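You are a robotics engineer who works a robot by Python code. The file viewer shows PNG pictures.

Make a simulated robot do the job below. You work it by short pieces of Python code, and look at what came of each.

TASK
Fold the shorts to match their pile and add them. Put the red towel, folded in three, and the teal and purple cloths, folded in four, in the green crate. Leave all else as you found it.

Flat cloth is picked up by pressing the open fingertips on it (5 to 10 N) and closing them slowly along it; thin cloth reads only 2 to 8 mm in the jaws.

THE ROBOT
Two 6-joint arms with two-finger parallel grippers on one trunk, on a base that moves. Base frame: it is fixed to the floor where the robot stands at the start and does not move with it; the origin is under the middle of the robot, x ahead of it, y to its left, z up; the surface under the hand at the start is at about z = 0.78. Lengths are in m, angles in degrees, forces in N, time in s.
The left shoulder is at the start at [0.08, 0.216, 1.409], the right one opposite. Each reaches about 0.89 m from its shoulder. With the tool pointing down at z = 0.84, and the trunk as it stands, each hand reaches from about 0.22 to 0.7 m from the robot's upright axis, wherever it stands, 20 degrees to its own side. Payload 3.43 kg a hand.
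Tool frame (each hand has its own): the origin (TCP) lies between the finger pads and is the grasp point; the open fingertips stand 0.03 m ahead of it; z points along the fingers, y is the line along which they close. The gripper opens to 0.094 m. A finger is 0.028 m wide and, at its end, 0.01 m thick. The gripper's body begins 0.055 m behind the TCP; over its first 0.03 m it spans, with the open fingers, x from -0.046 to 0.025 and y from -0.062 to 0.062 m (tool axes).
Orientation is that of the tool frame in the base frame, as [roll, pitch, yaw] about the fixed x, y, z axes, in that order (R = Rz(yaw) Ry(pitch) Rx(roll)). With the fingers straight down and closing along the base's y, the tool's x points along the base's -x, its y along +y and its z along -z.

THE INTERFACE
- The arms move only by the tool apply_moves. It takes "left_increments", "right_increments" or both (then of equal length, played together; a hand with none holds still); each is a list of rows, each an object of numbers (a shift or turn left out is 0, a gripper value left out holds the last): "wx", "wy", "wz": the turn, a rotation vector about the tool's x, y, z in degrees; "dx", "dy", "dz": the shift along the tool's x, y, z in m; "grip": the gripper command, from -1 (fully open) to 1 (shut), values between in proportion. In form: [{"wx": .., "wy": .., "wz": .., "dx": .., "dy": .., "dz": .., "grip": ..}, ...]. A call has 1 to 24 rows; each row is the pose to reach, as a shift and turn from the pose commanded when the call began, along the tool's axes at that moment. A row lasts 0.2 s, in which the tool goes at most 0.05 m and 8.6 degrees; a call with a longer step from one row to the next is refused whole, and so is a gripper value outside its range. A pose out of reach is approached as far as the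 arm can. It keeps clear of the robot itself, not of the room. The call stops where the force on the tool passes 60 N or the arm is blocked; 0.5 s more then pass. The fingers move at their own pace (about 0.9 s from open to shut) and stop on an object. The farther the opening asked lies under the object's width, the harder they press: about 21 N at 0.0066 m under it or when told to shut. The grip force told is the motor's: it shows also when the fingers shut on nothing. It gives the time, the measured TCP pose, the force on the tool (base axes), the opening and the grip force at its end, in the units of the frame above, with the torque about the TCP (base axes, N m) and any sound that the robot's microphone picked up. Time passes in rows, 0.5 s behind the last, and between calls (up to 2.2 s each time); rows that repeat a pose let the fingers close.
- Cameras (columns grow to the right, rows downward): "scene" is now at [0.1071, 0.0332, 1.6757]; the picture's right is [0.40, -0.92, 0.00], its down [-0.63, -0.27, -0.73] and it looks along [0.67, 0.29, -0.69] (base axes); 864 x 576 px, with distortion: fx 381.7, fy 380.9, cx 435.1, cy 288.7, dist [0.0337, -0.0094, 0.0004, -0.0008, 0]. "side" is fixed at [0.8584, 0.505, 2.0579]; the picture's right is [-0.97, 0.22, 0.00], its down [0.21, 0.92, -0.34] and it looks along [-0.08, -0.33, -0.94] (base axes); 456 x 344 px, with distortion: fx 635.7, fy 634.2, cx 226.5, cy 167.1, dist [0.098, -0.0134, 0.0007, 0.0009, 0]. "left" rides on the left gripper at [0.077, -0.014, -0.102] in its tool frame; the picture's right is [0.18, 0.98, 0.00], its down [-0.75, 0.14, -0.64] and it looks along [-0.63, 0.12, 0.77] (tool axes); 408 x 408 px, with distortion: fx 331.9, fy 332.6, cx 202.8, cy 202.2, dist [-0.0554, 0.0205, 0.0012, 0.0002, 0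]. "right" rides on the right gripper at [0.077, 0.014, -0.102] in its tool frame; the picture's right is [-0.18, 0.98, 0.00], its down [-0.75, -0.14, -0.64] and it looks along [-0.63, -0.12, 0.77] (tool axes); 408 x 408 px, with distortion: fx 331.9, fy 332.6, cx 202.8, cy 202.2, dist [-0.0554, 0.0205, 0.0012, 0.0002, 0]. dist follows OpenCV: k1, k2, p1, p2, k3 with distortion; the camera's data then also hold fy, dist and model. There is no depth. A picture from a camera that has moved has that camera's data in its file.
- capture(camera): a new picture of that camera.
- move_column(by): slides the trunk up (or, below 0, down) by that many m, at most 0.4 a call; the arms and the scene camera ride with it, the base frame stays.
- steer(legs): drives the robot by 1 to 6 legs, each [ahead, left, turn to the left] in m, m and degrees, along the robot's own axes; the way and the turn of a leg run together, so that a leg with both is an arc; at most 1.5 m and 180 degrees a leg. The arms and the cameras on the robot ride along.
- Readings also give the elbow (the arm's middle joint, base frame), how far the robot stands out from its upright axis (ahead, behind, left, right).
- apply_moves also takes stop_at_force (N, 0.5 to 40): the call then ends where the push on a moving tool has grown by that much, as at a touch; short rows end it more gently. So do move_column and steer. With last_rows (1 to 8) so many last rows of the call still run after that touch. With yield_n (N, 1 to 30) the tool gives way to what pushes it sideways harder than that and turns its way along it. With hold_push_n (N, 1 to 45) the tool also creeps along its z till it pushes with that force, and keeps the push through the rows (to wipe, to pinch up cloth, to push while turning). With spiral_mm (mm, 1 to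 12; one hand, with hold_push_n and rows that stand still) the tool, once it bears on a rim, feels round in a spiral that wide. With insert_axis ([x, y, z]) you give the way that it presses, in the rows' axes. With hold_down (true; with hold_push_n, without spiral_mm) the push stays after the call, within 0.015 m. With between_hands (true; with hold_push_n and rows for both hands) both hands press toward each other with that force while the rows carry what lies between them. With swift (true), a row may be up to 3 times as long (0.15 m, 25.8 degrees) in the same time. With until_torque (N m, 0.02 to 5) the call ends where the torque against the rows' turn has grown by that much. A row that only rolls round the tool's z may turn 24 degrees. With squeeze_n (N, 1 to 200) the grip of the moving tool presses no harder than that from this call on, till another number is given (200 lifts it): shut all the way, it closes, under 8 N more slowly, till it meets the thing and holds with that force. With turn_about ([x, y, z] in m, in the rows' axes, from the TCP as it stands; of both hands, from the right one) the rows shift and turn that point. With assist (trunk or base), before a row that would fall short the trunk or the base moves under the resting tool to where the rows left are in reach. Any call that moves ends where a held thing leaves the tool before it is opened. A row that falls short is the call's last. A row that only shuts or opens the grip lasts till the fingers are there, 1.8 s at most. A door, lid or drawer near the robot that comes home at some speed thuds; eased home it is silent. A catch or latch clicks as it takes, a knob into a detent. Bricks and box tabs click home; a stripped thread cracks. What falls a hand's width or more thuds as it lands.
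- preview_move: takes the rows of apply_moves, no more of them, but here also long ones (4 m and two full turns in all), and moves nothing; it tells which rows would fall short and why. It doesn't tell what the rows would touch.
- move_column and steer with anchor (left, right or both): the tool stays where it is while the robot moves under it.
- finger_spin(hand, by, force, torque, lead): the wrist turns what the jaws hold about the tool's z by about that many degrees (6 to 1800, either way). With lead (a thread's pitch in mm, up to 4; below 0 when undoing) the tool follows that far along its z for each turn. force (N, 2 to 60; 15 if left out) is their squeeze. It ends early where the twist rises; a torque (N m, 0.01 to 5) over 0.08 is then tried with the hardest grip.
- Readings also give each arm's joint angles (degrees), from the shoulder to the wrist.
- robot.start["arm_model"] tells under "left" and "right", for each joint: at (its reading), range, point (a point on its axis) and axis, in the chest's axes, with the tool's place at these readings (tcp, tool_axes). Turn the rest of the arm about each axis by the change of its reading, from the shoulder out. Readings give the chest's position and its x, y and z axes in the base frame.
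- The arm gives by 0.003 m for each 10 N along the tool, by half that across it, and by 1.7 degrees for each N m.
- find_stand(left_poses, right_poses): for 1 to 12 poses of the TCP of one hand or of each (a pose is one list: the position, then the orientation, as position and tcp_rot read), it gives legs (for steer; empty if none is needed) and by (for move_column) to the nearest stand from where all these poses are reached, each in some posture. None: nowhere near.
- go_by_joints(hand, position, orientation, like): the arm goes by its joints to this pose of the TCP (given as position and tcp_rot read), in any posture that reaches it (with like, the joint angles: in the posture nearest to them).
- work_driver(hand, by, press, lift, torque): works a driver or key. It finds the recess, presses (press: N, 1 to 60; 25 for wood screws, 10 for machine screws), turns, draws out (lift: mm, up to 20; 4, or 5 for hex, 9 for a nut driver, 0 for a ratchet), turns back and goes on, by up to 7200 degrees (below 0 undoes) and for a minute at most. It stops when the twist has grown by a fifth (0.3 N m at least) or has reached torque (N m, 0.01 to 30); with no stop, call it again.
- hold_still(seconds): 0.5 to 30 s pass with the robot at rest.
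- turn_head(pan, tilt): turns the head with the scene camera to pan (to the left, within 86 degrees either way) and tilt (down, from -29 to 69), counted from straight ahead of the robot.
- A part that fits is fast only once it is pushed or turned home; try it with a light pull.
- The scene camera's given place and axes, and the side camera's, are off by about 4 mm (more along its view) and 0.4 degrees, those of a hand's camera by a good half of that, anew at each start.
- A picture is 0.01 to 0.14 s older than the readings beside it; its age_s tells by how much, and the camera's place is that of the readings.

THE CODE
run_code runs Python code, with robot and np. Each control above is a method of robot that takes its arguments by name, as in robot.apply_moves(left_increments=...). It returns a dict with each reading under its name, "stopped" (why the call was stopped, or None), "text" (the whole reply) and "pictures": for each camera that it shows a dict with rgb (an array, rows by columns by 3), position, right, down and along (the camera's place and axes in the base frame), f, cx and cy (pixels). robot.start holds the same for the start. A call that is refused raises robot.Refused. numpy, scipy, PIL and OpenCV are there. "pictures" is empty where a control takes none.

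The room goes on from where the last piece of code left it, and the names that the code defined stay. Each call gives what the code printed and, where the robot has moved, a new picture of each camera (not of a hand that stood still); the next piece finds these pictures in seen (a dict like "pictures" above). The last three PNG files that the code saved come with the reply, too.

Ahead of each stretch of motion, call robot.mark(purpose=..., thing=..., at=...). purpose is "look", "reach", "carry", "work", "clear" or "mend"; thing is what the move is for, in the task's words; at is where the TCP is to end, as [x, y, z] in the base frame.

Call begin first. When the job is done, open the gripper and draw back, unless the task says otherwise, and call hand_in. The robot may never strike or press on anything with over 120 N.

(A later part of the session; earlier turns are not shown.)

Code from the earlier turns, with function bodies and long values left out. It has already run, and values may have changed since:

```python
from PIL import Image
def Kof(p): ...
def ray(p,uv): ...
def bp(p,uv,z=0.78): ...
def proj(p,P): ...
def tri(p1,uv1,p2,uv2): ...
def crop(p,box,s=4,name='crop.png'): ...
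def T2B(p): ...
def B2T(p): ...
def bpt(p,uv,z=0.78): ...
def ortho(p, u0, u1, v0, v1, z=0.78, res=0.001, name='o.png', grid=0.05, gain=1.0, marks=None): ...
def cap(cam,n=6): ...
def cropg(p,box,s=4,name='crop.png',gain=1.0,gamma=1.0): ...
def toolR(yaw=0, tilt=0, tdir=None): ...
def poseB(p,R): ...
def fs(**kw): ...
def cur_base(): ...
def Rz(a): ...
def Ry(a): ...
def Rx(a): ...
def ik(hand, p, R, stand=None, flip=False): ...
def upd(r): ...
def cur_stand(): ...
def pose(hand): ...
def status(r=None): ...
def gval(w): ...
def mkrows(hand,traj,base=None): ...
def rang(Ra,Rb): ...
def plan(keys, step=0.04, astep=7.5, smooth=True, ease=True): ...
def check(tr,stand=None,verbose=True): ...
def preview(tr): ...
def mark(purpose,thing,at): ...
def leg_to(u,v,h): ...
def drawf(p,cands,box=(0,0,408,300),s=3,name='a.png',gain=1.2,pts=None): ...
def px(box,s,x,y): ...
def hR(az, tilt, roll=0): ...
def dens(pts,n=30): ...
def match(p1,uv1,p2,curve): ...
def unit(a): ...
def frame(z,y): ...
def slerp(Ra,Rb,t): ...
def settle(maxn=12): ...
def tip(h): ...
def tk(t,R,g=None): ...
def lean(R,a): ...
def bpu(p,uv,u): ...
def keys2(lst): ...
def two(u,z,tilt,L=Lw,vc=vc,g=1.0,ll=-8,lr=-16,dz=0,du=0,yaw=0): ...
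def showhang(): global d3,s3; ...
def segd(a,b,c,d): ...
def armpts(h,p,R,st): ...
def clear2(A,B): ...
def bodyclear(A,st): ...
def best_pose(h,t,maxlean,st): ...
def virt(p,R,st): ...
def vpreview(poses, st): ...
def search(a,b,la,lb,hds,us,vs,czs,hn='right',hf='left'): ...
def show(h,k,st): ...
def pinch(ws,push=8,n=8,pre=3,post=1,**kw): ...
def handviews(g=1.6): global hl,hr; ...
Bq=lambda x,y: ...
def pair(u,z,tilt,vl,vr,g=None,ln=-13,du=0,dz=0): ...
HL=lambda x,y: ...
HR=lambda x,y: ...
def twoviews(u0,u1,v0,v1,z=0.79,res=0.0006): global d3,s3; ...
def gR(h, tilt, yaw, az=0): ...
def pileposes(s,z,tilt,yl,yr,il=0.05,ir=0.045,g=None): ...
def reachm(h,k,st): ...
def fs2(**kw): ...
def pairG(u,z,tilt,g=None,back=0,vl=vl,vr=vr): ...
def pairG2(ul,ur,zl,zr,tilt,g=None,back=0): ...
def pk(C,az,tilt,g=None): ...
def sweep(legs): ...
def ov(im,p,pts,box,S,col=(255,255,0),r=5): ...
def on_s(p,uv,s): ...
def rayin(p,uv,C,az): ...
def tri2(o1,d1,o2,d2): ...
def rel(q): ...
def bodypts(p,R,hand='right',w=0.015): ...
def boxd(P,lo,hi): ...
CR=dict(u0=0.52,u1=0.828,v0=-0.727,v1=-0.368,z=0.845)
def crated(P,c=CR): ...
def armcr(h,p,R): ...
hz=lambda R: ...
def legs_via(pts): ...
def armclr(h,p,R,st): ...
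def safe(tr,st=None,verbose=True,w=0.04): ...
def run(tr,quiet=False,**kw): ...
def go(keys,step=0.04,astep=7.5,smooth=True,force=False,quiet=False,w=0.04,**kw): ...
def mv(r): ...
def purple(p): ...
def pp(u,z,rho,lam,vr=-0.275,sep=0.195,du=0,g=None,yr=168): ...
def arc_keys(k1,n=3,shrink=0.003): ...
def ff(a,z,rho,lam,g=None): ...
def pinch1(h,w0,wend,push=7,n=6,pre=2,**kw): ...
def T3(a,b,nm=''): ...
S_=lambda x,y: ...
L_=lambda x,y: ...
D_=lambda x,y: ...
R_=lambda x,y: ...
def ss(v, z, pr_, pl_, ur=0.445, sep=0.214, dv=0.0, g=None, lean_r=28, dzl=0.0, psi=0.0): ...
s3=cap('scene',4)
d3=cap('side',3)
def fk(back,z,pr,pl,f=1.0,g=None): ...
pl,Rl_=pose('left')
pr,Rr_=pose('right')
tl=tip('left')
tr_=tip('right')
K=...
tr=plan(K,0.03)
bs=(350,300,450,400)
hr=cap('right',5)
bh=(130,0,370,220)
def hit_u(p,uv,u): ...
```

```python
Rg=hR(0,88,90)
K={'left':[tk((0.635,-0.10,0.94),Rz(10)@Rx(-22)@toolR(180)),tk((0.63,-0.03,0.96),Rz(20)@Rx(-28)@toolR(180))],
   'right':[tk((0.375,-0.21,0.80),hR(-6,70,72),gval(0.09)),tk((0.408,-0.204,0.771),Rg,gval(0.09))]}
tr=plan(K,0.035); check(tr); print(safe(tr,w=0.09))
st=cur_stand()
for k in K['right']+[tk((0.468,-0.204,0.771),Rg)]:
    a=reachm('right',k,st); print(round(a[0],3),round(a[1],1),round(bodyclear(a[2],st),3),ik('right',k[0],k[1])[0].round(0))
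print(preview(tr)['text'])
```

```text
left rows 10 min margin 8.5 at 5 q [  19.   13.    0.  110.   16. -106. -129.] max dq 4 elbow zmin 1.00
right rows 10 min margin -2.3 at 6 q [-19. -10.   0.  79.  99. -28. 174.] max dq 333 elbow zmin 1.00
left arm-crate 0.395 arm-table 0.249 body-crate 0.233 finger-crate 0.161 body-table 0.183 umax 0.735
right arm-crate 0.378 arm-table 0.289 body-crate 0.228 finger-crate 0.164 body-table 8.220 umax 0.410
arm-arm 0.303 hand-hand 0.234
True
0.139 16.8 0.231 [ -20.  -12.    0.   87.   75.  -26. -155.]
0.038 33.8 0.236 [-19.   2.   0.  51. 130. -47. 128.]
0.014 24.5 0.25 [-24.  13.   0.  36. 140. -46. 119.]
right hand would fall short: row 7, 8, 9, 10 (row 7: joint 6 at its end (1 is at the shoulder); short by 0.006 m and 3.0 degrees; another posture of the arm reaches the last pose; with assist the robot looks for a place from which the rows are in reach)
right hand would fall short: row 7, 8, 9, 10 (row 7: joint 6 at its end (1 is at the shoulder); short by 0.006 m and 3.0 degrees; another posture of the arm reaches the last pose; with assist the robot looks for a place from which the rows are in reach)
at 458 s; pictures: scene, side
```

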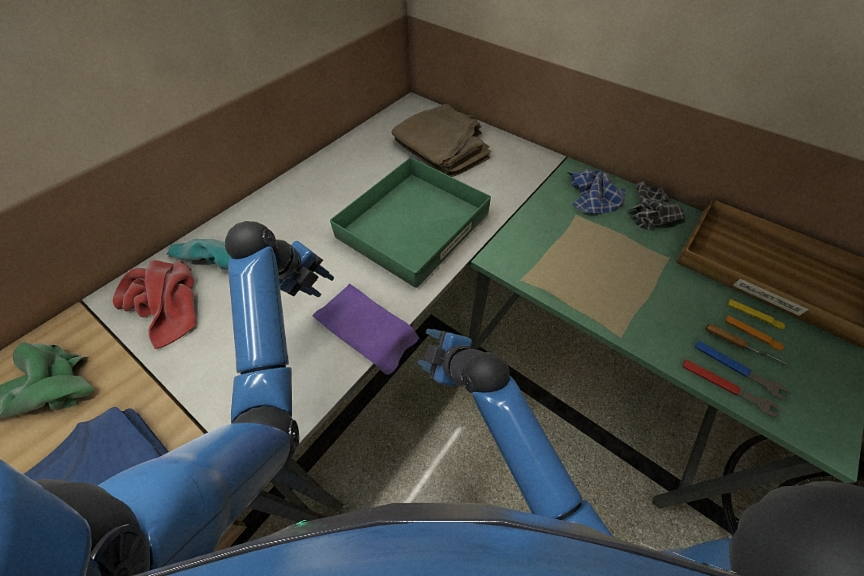

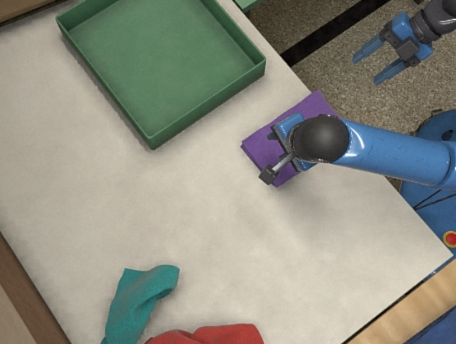

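```python
Rg=hR(-3,88,-90)
K={'left':[tk((0.64,-0.10,0.93),Rz(5)@Rx(-24)@toolR(180)),tk((0.65,-0.03,0.95),Rz(10)@Rx(-30)@hR(0,10,180))],
   'right':[tk((0.378,-0.21,0.805),hR(-10,66,-25),gval(0.09)),tk((0.408,-0.203,0.771),Rg,gval(0.09))]}
tr=plan(K,0.035); check(tr); print(safe(tr,w=0.09))
st=cur_stand()
for k in K['right']+[tk((0.468,-0.204,0.771),Rg),tk((0.443,-0.204,0.783),Rg),tk((0.49,-0.204,0.9),hR(-3,70,-90)),tk((0.53,-0.21,1.04),hR(-5,60,-90)),tk((0.48,-0.26,1.11),hR(-35,60,-90))]:
    a=reachm('right',k,st); print(round(a[0],3),round(a[1],1),round(bodyclear(a[2],st),3),ik('right',k[0],k[1])[0].round(0))
print(preview(tr)['text'])
for SC in [(0.17,-0.2,-15,1.36),(0.15,-0.2,-20,1.36),(0.2,-0.2,-10,1.36)]:
    print(SC,sweep([leg_to(*SC[:3])]))
    for k in [tk((0.74,-0.65,1.11),hR(0,58,-90)),tk((0.73,-0.65,1.02),hR(0,45,-90)),tk((0.62,-0.65,0.98),hR(0,35,-90)),tk((0.53,-0.65,0.9),hR(0,15,-90)),tk((0.6,-0.65,0.87),hR(0,0,-90)),tk((0.64,-0.65,0.805),hR(0,0,-90))]:
        a=reachm('right',k,SC); print('   ',round(a[0],3),round(a[1],1),round(bodyclear(a[2],SC),3),ik('right',k[0],k[1],SC)[0].round(0),np.round(armclr('right',k[0],k[1],SC),3))
print(CR)
```

```text
left rows 19 min margin 10.8 at 9 q [  21.   13.    0.  108.   19. -104. -135.] max dq 2 elbow zmin 1.00
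right rows 19 min margin 27.8 at 18 q [-21.   1.   0.  53. 136. -43. -56.] max dq 12 elbow zmin 1.00
left arm-crate 0.393 arm-table 0.249 body-crate 0.230 finger-crate 0.159 body-table 0.180 umax 0.736
right arm-crate 0.383 arm-table 0.289 body-crate 0.226 finger-crate 0.163 body-table 8.220 umax 0.411
arm-arm 0.302 hand-hand 0.236
True
0.156 52.9 0.229 [-24. -13.   0.  92.  52. -22. -33.]
0.041 27.8 0.233 [-21.   1.   0.  53. 136. -43. -56.]
0.016 18.7 0.243 [-26.  11.   0.  38. 145. -44. -64.]
0.038 25.3 0.234 [-24.   4.   0.  51. 139. -40. -57.]
0.16 54.1 0.227 [-29.   0.   0.  93.  40. -31.  47.]
0.222 38.8 0.238 [-32.  14.   0. 108.  15. -64.  76.]
0.275 27.3 0.229 [-38.  16.   0. 120. -18. -78. 104.]
every row is in reach
every row is in reach
(0.17, -0.2, -15, 1.36) (array([0.086, 0.07 , 0.292, 0.32 ]), array([  0.17,  -0.2 , -15.  ]))
    0.251 32.4 0.354 [ 17.  21.   0. 114.  27. -83.  68.] [0.267 0.287]
    0.216 29.5 0.343 [ 16.  19.   0. 107.  21. -85.  65.] [0.261 0.286]
    0.27 17.2 0.3 [ 22.   9.   0. 119.  20. -98.  61.] [0.281 0.3  ]
    0.259 7.3 0.275 [  23.    4.    0.  116.   10. -108.   55.] [0.27  0.301]
    0.153 4.8 0.34 [  13.   19.    0.   91.   -0. -110.   62.] [0.229 0.277]
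    0.089 19.0 0.359 [ 11.  24.   0.  72.  -0. -96.  64.] [0.197 0.26 ]
(0.15, -0.2, -20, 1.36) (array([0.118, 0.07 , 0.312, 0.32 ]), array([  0.15,  -0.2 , -20.  ]))
    0.219 35.9 0.361 [  9.  25.   0. 107.  25. -79.  68.] [0.286 0.306]
    0.184 32.9 0.354 [  8.  24.   0.  99.  20. -82.  67.] [0.275 0.304]
    0.242 19.8 0.313 [ 13.  13.   0. 112.  18. -95.  63.] [0.29  0.314]
    0.232 9.0 0.291 [  15.    8.    0.  110.    9. -106.   59.] [0.274 0.308]
    0.122 7.8 0.353 [   6.   25.    0.   82.   -0. -107.   64.] [0.238 0.29 ]
    0.059 23.4 0.376 [  4.  31.   0.  61.  -0. -92.  66.] [0.205 0.26 ]
(0.2, -0.2, -10, 1.36) (array([0.069, 0.069, 0.262, 0.32 ]), array([  0.2,  -0.2, -10. ]))
    0.289 24.5 0.341 [ 27.  16.   0. 122.  31. -87.  66.] [0.244 0.267]
    0.254 25.7 0.327 [ 25.  14.   0. 115.  24. -89.  64.] [0.244 0.266]
    0.303 14.2 0.281 [  33.    4.    0.  125.   23. -101.   58.] [0.269 0.283]
    0.288 5.6 0.252 [  34.   -2.    0.  122.   11. -109.   50.] [0.265 0.291]
    0.189 2.0 0.319 [  22.   13.    0.  100.   -0. -113.   58.] [0.219 0.262]
    0.125 15.3 0.335 [  19.   16.    0.   83.   -0. -100.   61.] [0.187 0.249]
{'u0': 0.517, 'u1': 0.83, 'v0': -0.73, 'v1': -0.36, 'z': 0.845}
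at 458 s; pictures: scene, side
```

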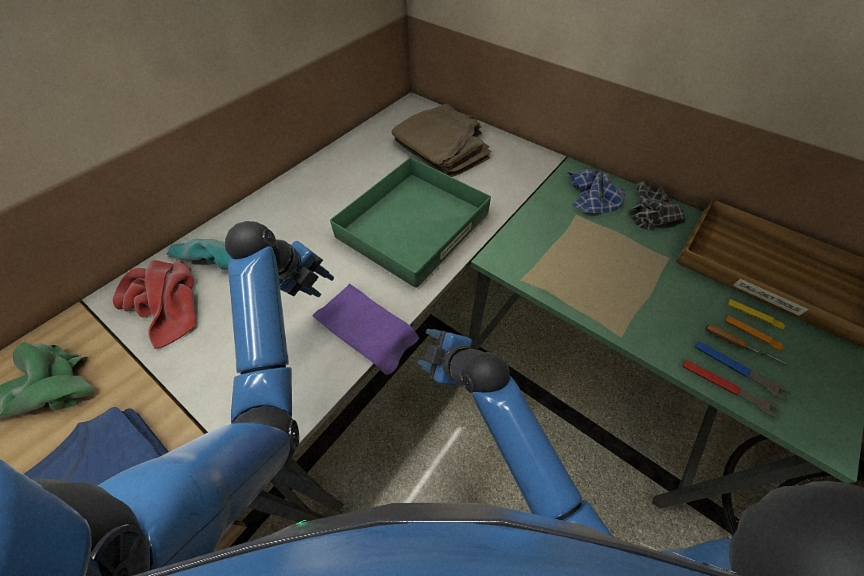

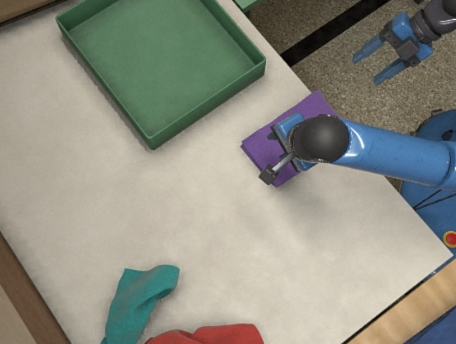

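```python
mark('reach','purple cloth: its overhanging short side',(0.438,-0.204,0.772))
r=go(K,0.035,w=0.09)
hr=cap('right',4); s3=cap('scene',3)
Rg_=pose('right')[1]
drawf(hr,[(np.array([0.468,-0.204,0.771])-Rg_[:,2]*0.03,Rg_,0.09),(np.array([0.443,-0.204,0.783])-Rg_[:,2]*0.03,Rg_,0.008)],box=(0,0,408,300),s=3,name='a.png',gain=1.6)
```

```text
left [ 0.6434 -0.0162  0.976 ] z-axis [ 0.26 -0.45 -0.85] y [ 0.15 -0.85  0.5 ] open 0.0358 gf 0.0 F [-2.5 -3.9 -0.7] q [28.3, 3.0, 0.0, 121.8, 18.1, -98.1, -136.5]
right [ 0.3779 -0.2019  0.7726] z-axis [ 1.   -0.06 -0.04] y [ 0.04 -0.01  1.  ] open 0.0898 gf 0.1 F [ 2.7  1.2 -3.2] q [-21.1, 0.3, 0.0, 53.5, 136.1, -42.7, -55.7]
stand [  0.062   0.147 -52.472   1.36 ] t 462.4 stopped None
EXTRA ["left joints allow a turn about the tool's z of: [30.0, -300.0]", "right joints allow a turn about the tool's z of: [220.0, -110.0]", 'stops so far: 2']
at 462 s; pictures: scene, right, left, side, a.png
```

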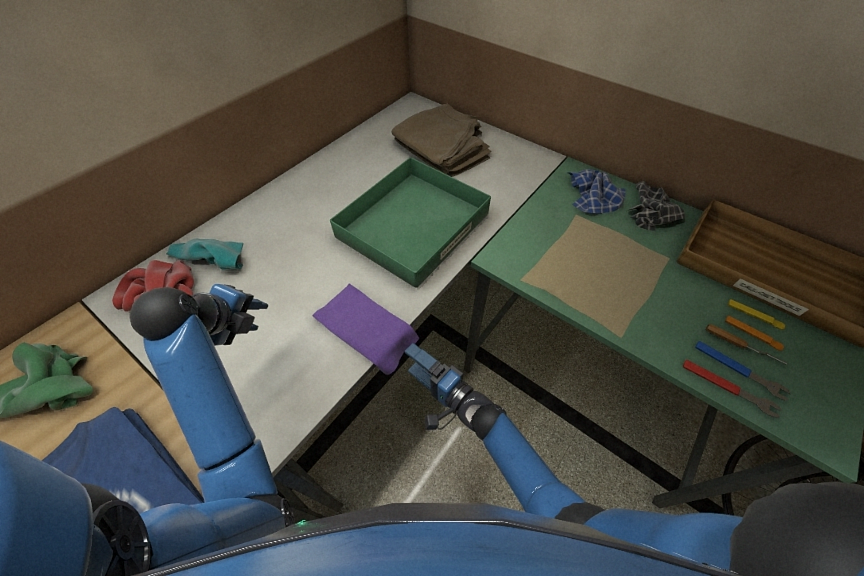

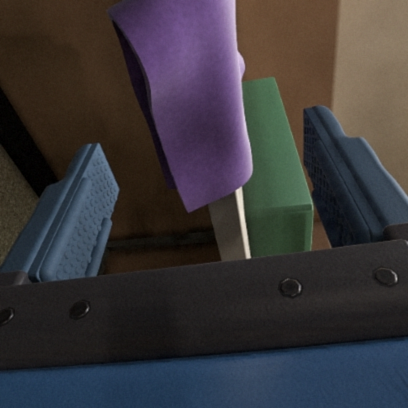

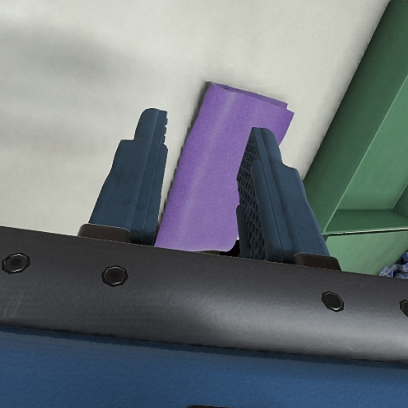

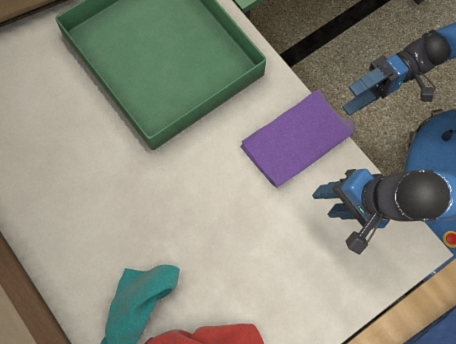

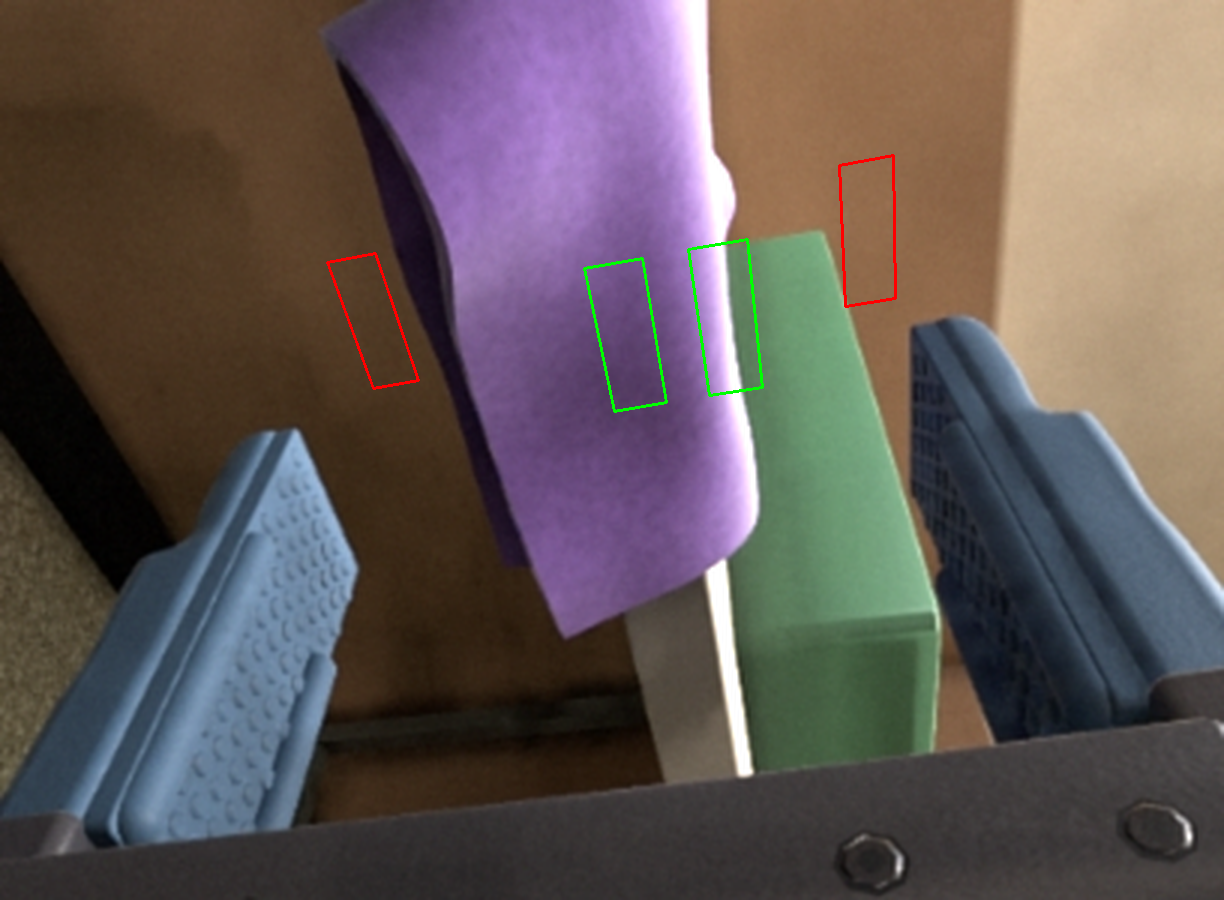

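```python
w=0.076; g=gval(w); v=-0.204
def sk(u,zl,g=g): return tk((u,v,zl+w/2),Rg,g)
rows=[sk(0.42,0.728),sk(0.44,0.726),sk(0.462,0.726),sk(0.477,0.728),sk(0.478,0.735),sk(0.474,0.740),sk(0.466,0.744),sk(0.458,0.749),sk(0.451,0.755),
      sk(0.448,0.755,gval(0.055)),sk(0.445,0.753,gval(0.035)),sk(0.443,0.751,gval(0.018)),sk(0.442,0.750,1.0),sk(0.442,0.750,1.0),sk(0.442,0.750,1.0)]
tr={'right':rows}; check(tr); print(preview(tr)['text'])
mark('reach','purple cloth: its overhanging short side',(0.412,-0.203,0.789))
r=run(tr)
hr=cap('right',4); s3=cap('scene',3)
cropg(hr,(0,0,408,300),3,'a.png',1.6); cropg(s3,(300,270,470,420),5,'b.png',1.6)
```

```text
right rows 15 min margin 15.9 at 3 q [-27.  15.   0.  31. 148. -46. -67.] max dq 7 elbow zmin 1.00
every row is in reach
every row is in reach
left [ 0.6434 -0.0165  0.9758] z-axis [ 0.26 -0.45 -0.85] y [ 0.15 -0.86  0.5 ] open 0.0358 gf 0.1 F [-1.5 -2.1 -1.4] q [28.3, 3.0, 0.0, 121.7, 18.0, -98.1, -136.5]
right [ 0.4118 -0.2016  0.7883] z-axis [ 1.   -0.05 -0.04] y [ 0.04 -0.    1.  ] open 0.014 gf 20.4 F [ 1.2 -0.5 -1.7] q [-24.2, 3.3, 0.0, 53.7, 136.7, -39.0, -55.0]
stand [  0.062   0.147 -52.469   1.36 ] t 465.4 stopped None
EXTRA ['left_mean force: [-0.59, -2.5, -1.46]', 'right_mean force: [1.38, 0.19, -1.67]', "right joints allow a turn about the tool's z of: [220.0, -110.0]", 'stops so far: 2']
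at 466 s; pictures: scene, right, side, a.png, b.png
```

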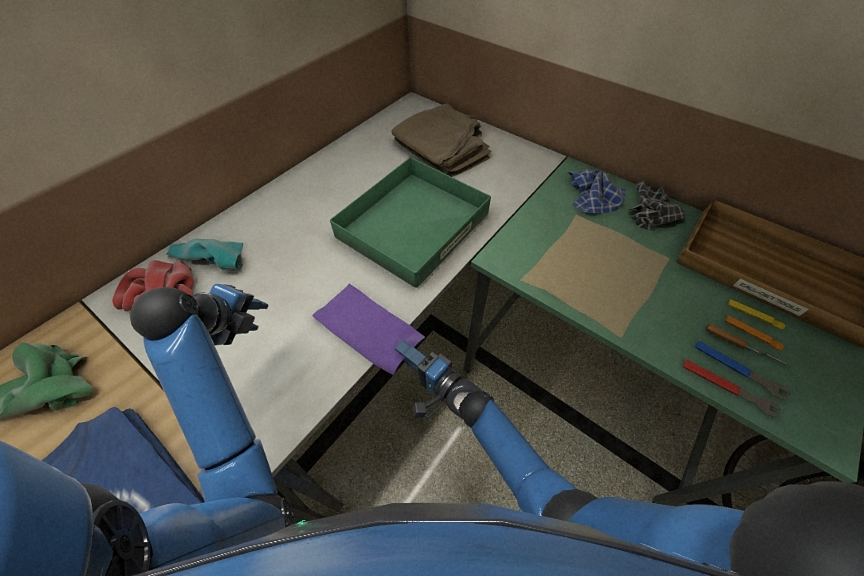

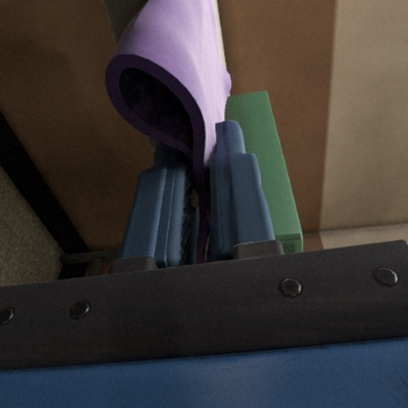

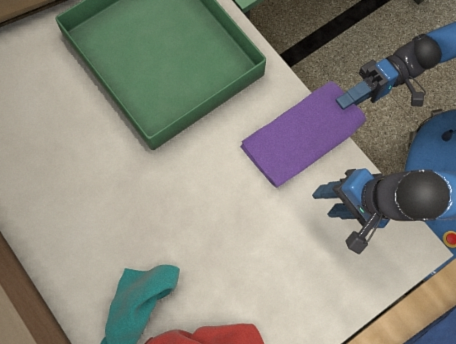

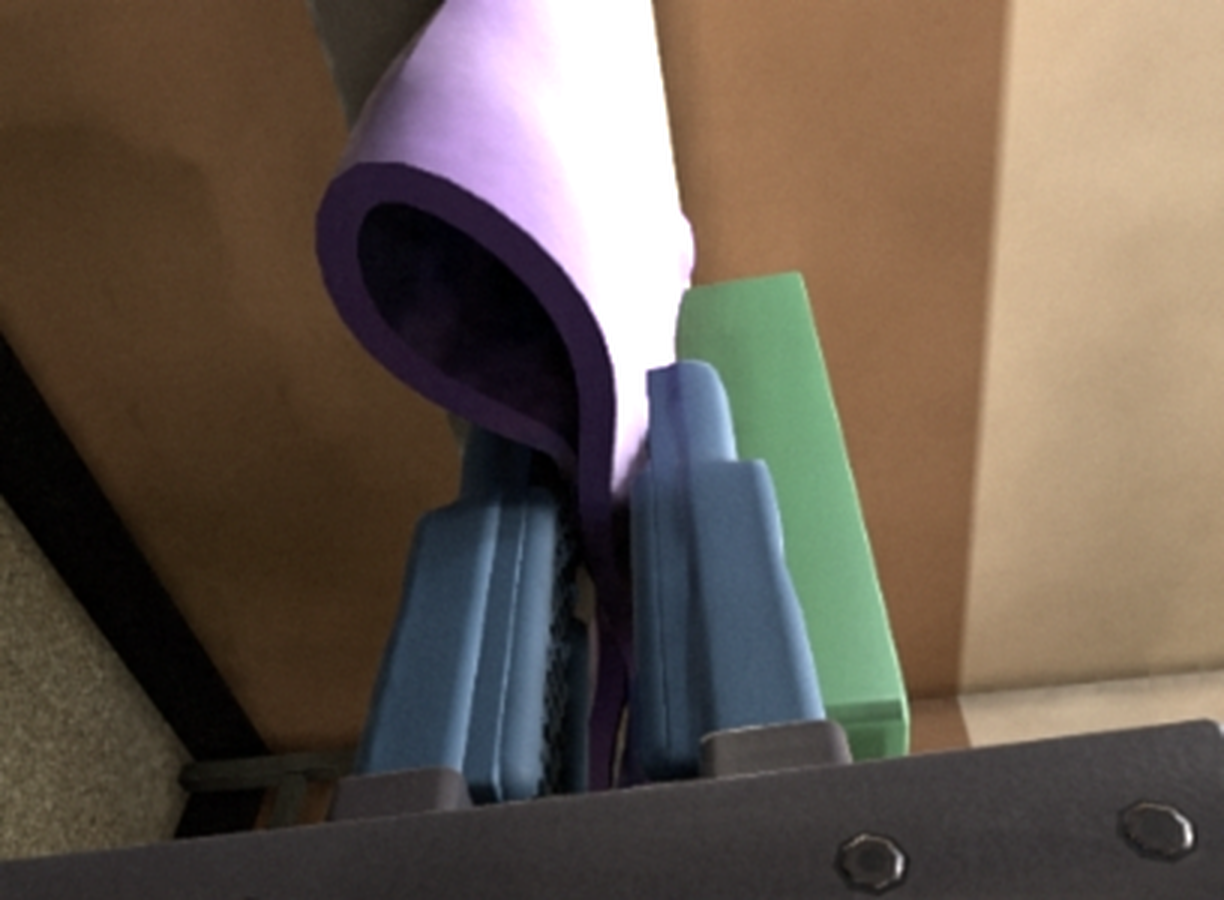

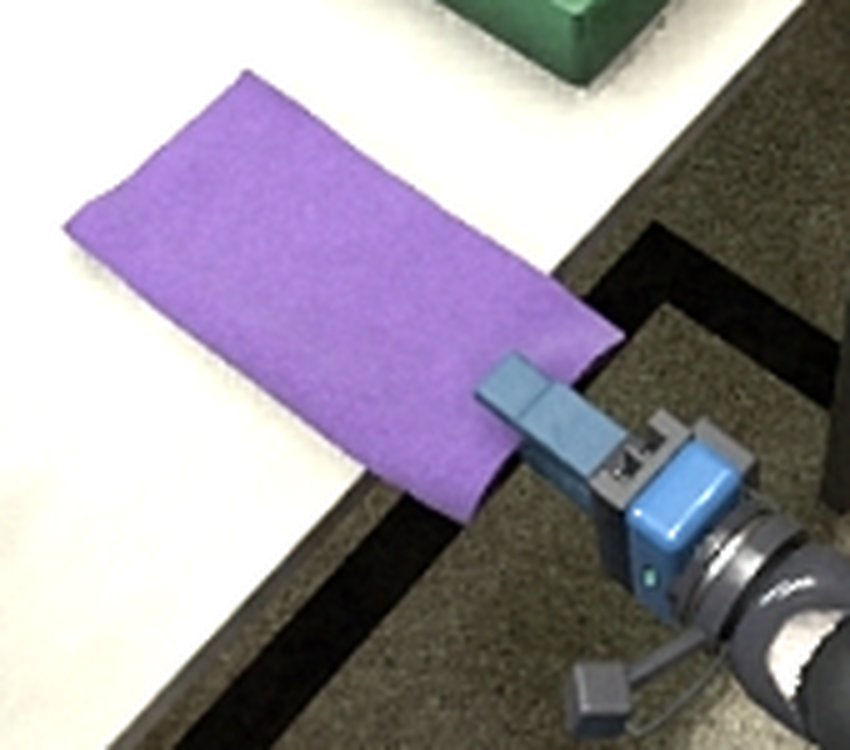

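```python
hr=cap('right',12)
cropg(hr,(130,100,260,275),6,'a.png',3.0,0.75)
d3=cap('side',6); cropg(d3,(300,70,390,150),10,'b.png',1.3)
```

```text
at 466 s; pictures: a.png, b.png
```

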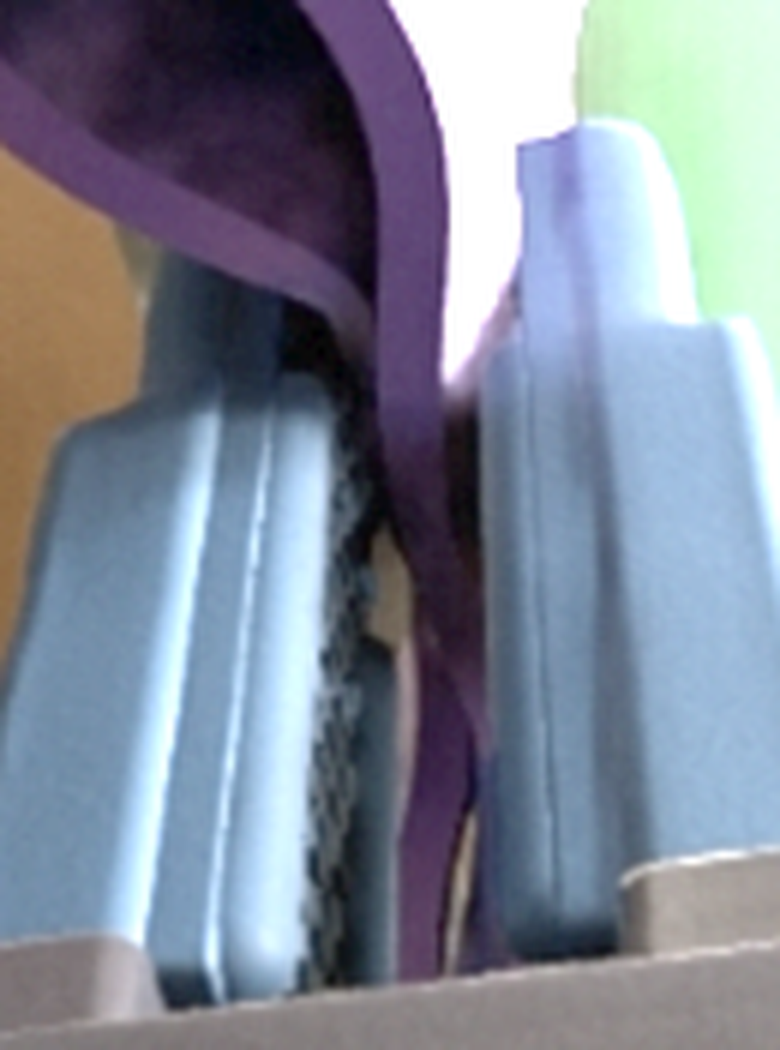

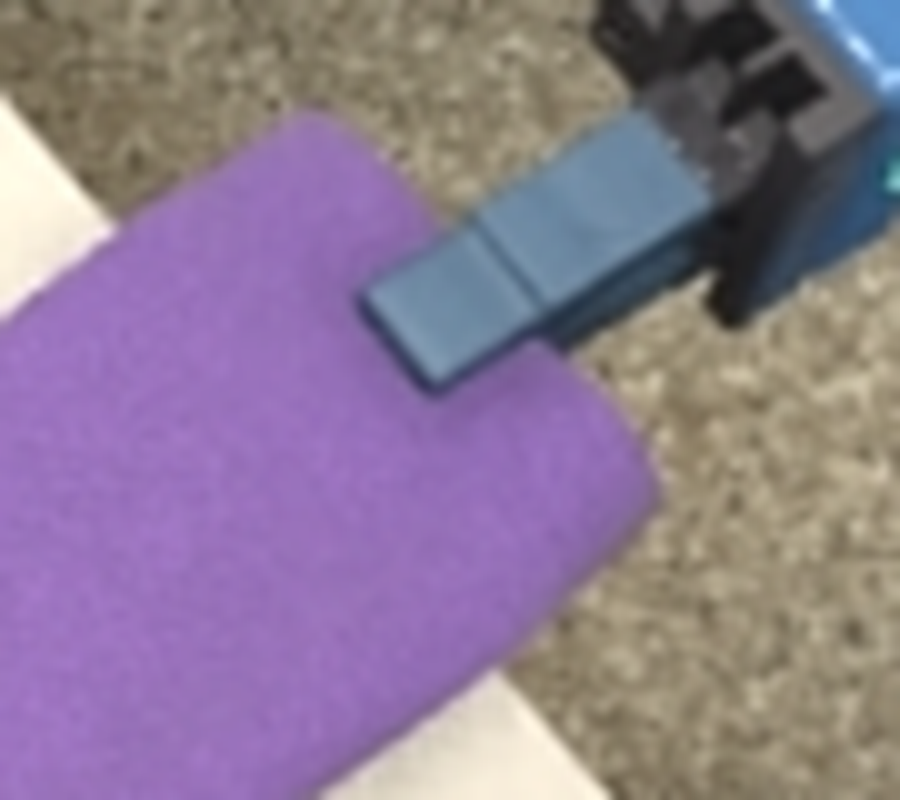

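```python
r=robot.capture(camera='right'); print(r['text'][:1500])
Rl=pose('right')[1]; tl=tip('right'); print(tl)
bs=(300,270,470,420)
print(bpt(s3,px(bs,5,625,335),0.785),bpt(s3,px(bs,5,467,523),0.775),bpt(s3,px(bs,5,247,70),0.787),bpt(s3,px(bs,5,63,228),0.79))
print(bpt(d3,px((300,70,390,150),10,440,218),0.79),bpt(d3,px((300,70,390,150),10,555,345),0.79),bpt(d3,px((300,70,390,150),10,395,342),0.805))
```

```text
taken
[ 0.44174053 -0.20304533  0.78714837]
[ 0.41063881 -0.26287336  0.785     ] [ 0.41115074 -0.14649048  0.775     ] [ 0.66713236 -0.26330181  0.787     ] [ 0.6681259  -0.13716027  0.79      ]
[ 0.4077013  -0.23215131  0.79      ] [ 0.4070213  -0.19351136  0.79      ] [ 0.44119698 -0.21039867  0.805     ]
at 466 s; pictures: none, as the robot has not moved
```

```python
box=(130,100,260,275); S=6
im=np.array(cropg(hr,box,S,None,3.0,0.75))
for u,c in [(0.41,(255,255,0)),(0.42,(0,255,0)),(0.43,(0,255,255)),(0.44,(255,0,0))]:
    ov(im,hr,[(u,v,0.785) for v in (-0.175,-0.188,-0.202,-0.216,-0.23,-0.245,-0.26)],box,S,c)
Image.fromarray(im).save('a.png')
```

```text
at 466 s; pictures: a.png
```

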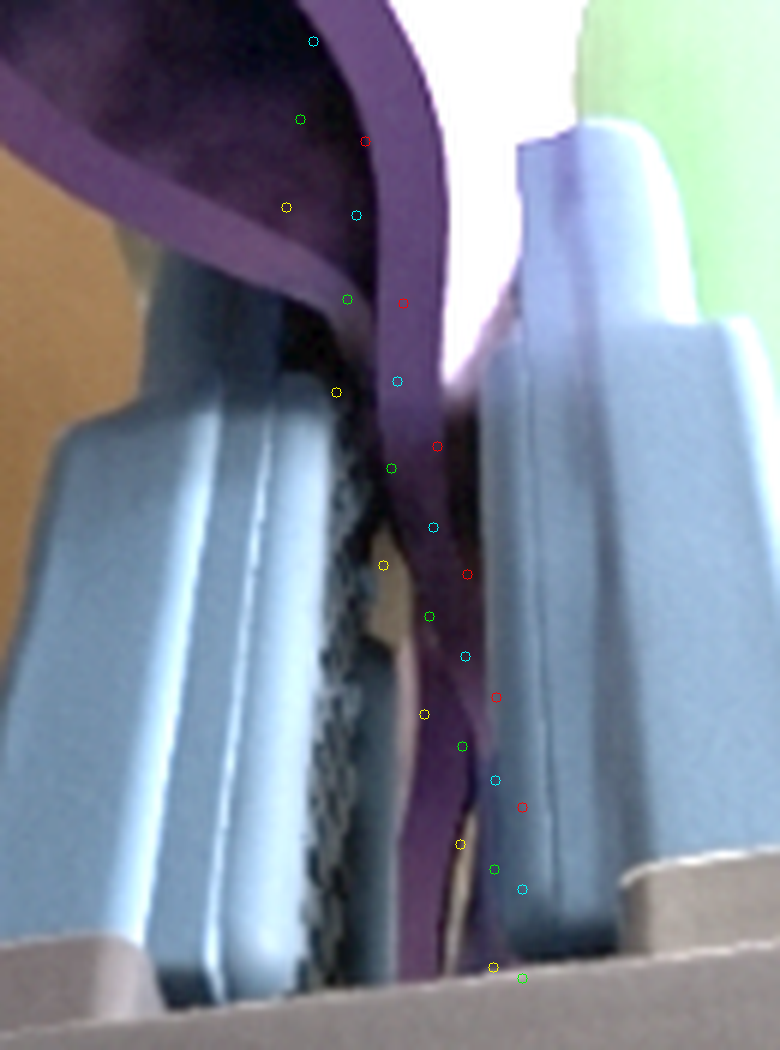

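```python
for SC in [(0.24,-0.2,-40,1.36),(0.22,-0.2,-40,1.36),(0.2,-0.2,-40,1.36),(0.2,-0.2,-30,1.36),(0.2,-0.18,-45,1.36)]:
    print(SC,sweep([leg_to(*SC[:3])]))
SC=(0.2,-0.2,-40,1.36)
for k in [tk((0.74,-0.65,1.11),hR(0,58,-90)),tk((0.73,-0.65,1.02),hR(0,45,-90)),tk((0.62,-0.65,0.98),hR(0,35,-90)),tk((0.53,-0.65,0.9),hR(0,15,-90)),tk((0.6,-0.65,0.87),hR(0,0,-90)),tk((0.64,-0.65,0.805),hR(0,0,-90))]:
    a=reachm('right',k,SC); print('   ',round(a[0],3),round(a[1],1),round(bodyclear(a[2],SC),3),ik('right',k[0],k[1],SC)[0].round(0),np.round(armclr('right',k[0],k[1],SC),3))
K={'right':[tk((0.452,-0.204,0.84),hR(-3,80,-90)),tk((0.49,-0.205,0.93),hR(-3,65,-90)),tk((0.53,-0.21,1.02),hR(-4,58,-90)),tk((0.53,-0.25,1.11),hR(-12,60,-90))]}
tr=plan(K,0.035); check(tr); print(safe(tr,w=0.014)); print(preview(tr)['text'])
st=cur_stand()
for h,p in (('right',np.array([0.53,-0.25,1.11])),('left',tip('left'))):
    q=Rz(-st[2])@(p-[st[0],st[1],0]); print(h,Rz(SC[2])@q+[SC[0],SC[1],0])
```

```text
(0.24, -0.2, -40, 1.36) (array([0.087, 0.054, 0.222, 0.32 ]), array([  0.24,  -0.2 , -40.  ]))
(0.22, -0.2, -40, 1.36) (array([0.104, 0.056, 0.242, 0.32 ]), array([  0.22,  -0.2 , -40.  ]))
(0.2, -0.2, -40, 1.36) (array([0.118, 0.059, 0.262, 0.32 ]), array([  0.2,  -0.2, -40. ]))
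(0.2, -0.2, -30, 1.36) (array([0.093, 0.06 , 0.262, 0.32 ]), array([  0.2,  -0.2, -30. ]))
(0.2, -0.18, -45, 1.36) (array([0.142, 0.057, 0.262, 0.34 ]), array([  0.2 ,  -0.18, -45.  ]))
    0.188 38.8 0.335 [-11.  29.   0. 100.  25. -76.  67.] [0.3   0.323]
    0.154 35.9 0.329 [-12.  28.   0.  92.  20. -79.  66.] [0.286 0.321]
    0.213 21.9 0.299 [ -7.  18.   0. 106.  18. -93.  63.] [0.296 0.323]
    0.205 10.7 0.283 [  -6.   13.    0.  104.    9. -104.   59.] [0.277 0.314]
    0.094 11.3 0.331 [ -14.   30.    0.   74.   -0. -104.   64.] [0.246 0.303]
    0.031 28.9 0.355 [-16.  38.   0.  48.  -0. -86.  66.] [0.209 0.26 ]
right rows 11 min margin 34.9 at 10 q [-30.  21.   0. 112.   9. -74.  82.] max dq 36 elbow zmin 1.00
right arm-crate 0.338 arm-table 0.255 body-crate 0.184 finger-crate 0.154 body-table 0.257 umax 0.541
arm-arm 0.241 hand-hand 0.143
True
every row is in reach
every row is in reach
right [ 0.74250246 -0.48651281  1.11      ]
left [ 0.81330638 -0.24555428  0.95018394]
at 466 s; pictures: scene, side
```

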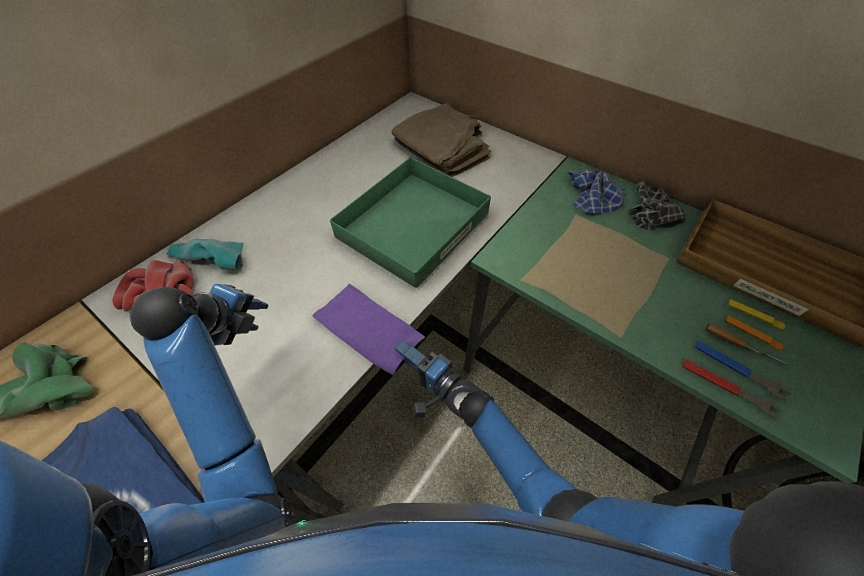

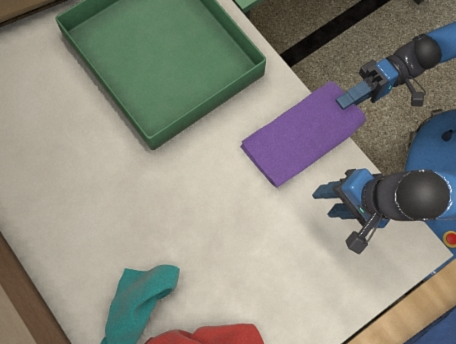

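```python
mark('carry','purple cloth, folded in half, to the green crate',(0.72,-0.645,1.09))
r=go(K,0.032,w=0.014,quiet=True)
s_a=cap('scene',1)
r=mv(robot.steer(legs=[leg_to(0.21,-0.2,-40)])); print(cur_stand())
K={'right':[tk((0.745,-0.58,1.105),hR(0,58,-90)),tk((0.745,-0.64,1.06),hR(0,52,-90))]}
r=go(K,0.035,w=0.014)
s3=cap('scene',3); d3=cap('side',3); hr=cap('right',3)
cropg(s_a,(250,120,500,400),3,'a.png',1.5); cropg(s3,(330,130,630,430),3,'b.png',1.5); cropg(d3,(60,0,300,160),4,'c.png',1.3)
```

```text
(np.float64(0.21722796669797861), np.float64(-0.2024875810618071), np.float64(-39.42857295651372), np.float64(1.3602))
left [ 0.8185 -0.229   0.9758] z-axis [ 0.35 -0.38 -0.85] y [ 0.34 -0.8   0.5 ] open 0.0358 gf 0.0 F [-0.6 -1.3 -0.1] q [28.2, 3.0, 0.0, 121.7, 18.0, -98.0, -136.4]
right [ 0.7194 -0.6387  1.0802] z-axis [ 0.79  0.   -0.62] y [0.62 0.   0.79] open 0.007 gf 20.9 F [ 2.2  0.7 -0.8] q [-11.6, 26.1, 0.0, 99.6, 22.1, -78.1, 67.2]
stand [  0.215  -0.2   -39.441   1.36 ] t 475.5 stopped None
EXTRA ["right joints allow a turn about the tool's z of: [100.0, -240.0]", 'stops so far: 2']
at 478 s; pictures: scene, right, left, side, a.png, b.png, c.png
```

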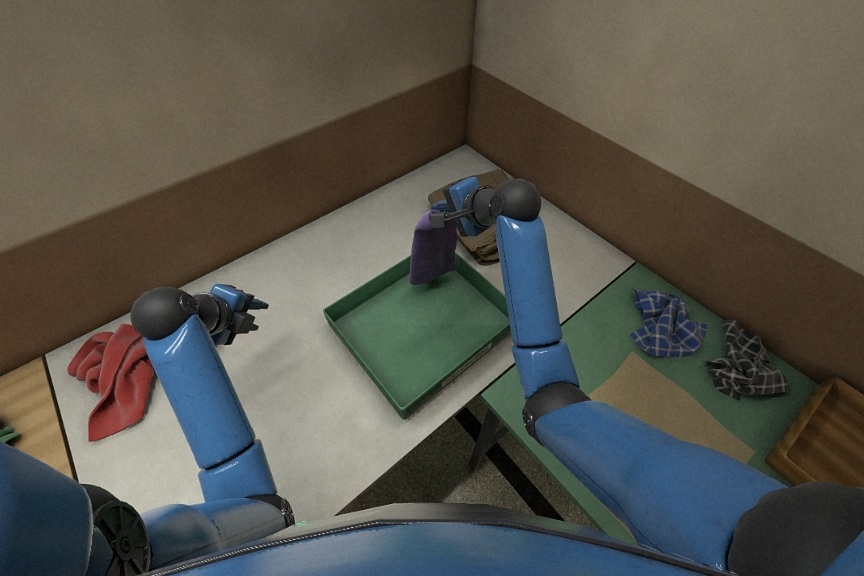

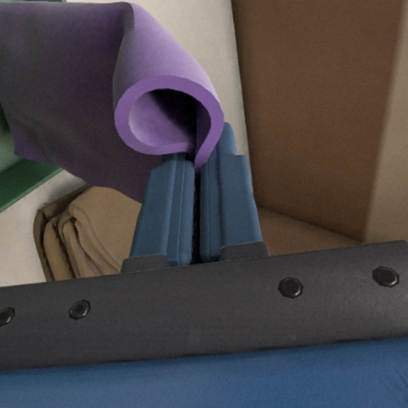

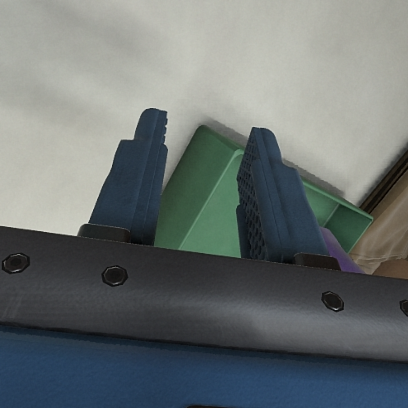

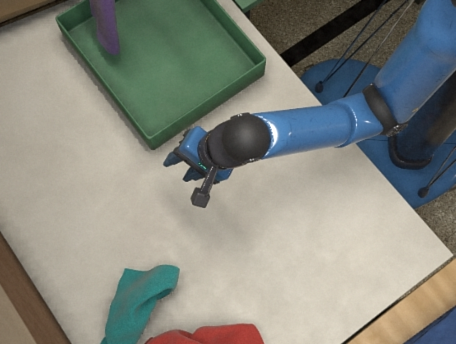

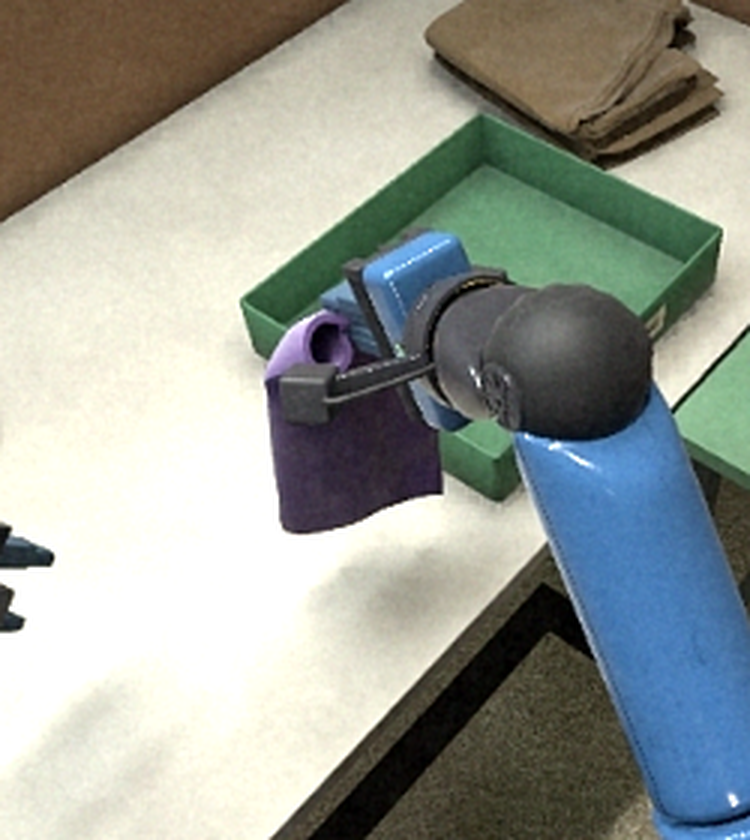

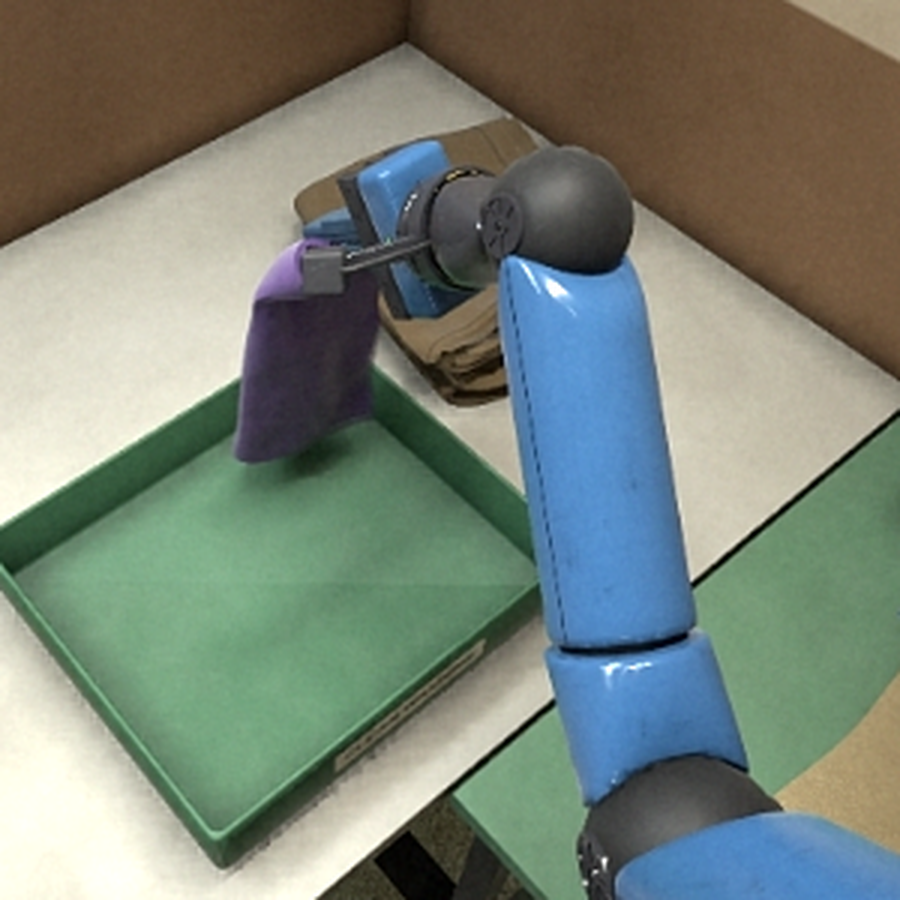

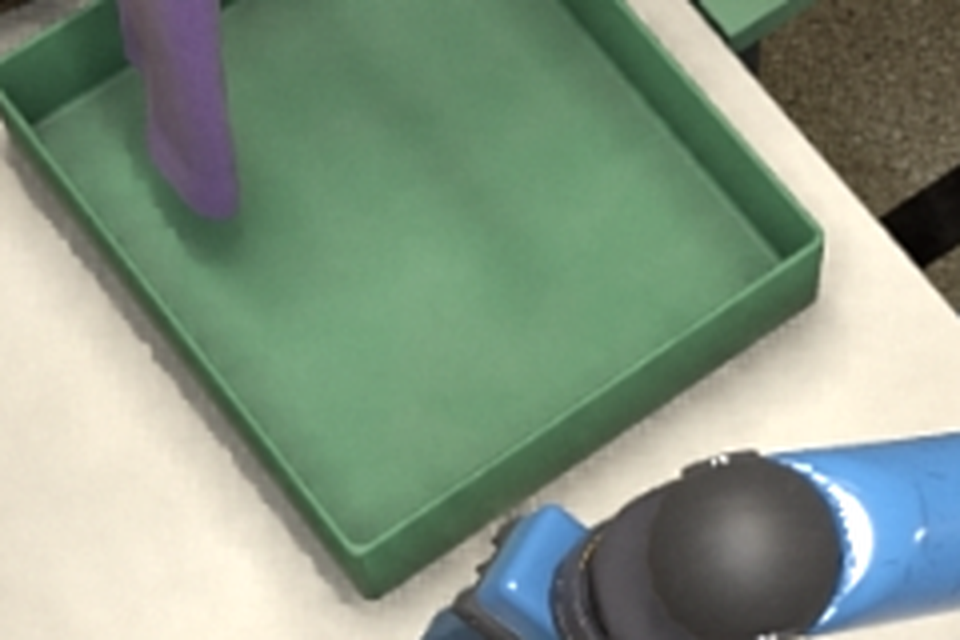

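```python
bs=(330,130,630,430)
Rl=pose('right')[1]; tl=tip('right')
s3=cap('scene',3)
print('rim near-left',bpt(s3,px(bs,3,215,838),0.845),'far-left',bpt(s3,(323,310),0.845))
print('side rim',bpt(d3,px((60,0,300,160),4,358,548),0.845),bpt(d3,px((60,0,300,160),4,820,237),0.845),bpt(d3,px((60,0,300,160),4,-15,75),0.845))
print('floor far-right',bpt(s3,px(bs,3,374,413),0.784),'floor right wall',bpt(s3,px(bs,3,528,553),0.784),'rim right',bpt(s3,px(bs,3,380,372),0.845),bpt(s3,px(bs,3,522,492),0.845),'near rim',bpt(s3,px(bs,3,535,582),0.845))
T3((s3,px(bs,3,237,460)),(d3,px((60,0,300,160),4,225,220)),'fold bottom')
T3((s3,px(bs,3,371,420)),(hr,(16,155)),'open bottom')
ortho(s3,0.46,0.88,-0.78,-0.32,z=0.845,res=0.0006,gain=1.5)
cropg(hr,(0,0,300,260),3.5,'a.png',1.8)
```

```text
rim near-left [ 0.52424315 -0.36618874  0.845     ] far-left [ 0.82764194 -0.36236878  0.845     ]
side rim [ 0.82266282 -0.37029523  0.845     ] [ 0.52074694 -0.37623759  0.845     ] [ 0.83266446 -0.72236714  0.845     ]
floor far-right [ 0.76384365 -0.71784481  0.784     ] floor right wall [ 0.56867637 -0.71977134  0.784     ] rim right [ 0.76026619 -0.7183432   0.845     ] [ 0.59219298 -0.72371719  0.845     ] near rim [ 0.52679547 -0.67187496  0.845     ]
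fold bottom [ 0.7724 -0.5734  0.8338] 0.008 in left tip frame [ 0.0652 -0.1615  0.1635]
open bottom [ 0.7312 -0.6861  0.8332] 0.0042 in left tip frame [-0.0474 -0.1873  0.1314]
at 478 s; pictures: o.png, a.png
```

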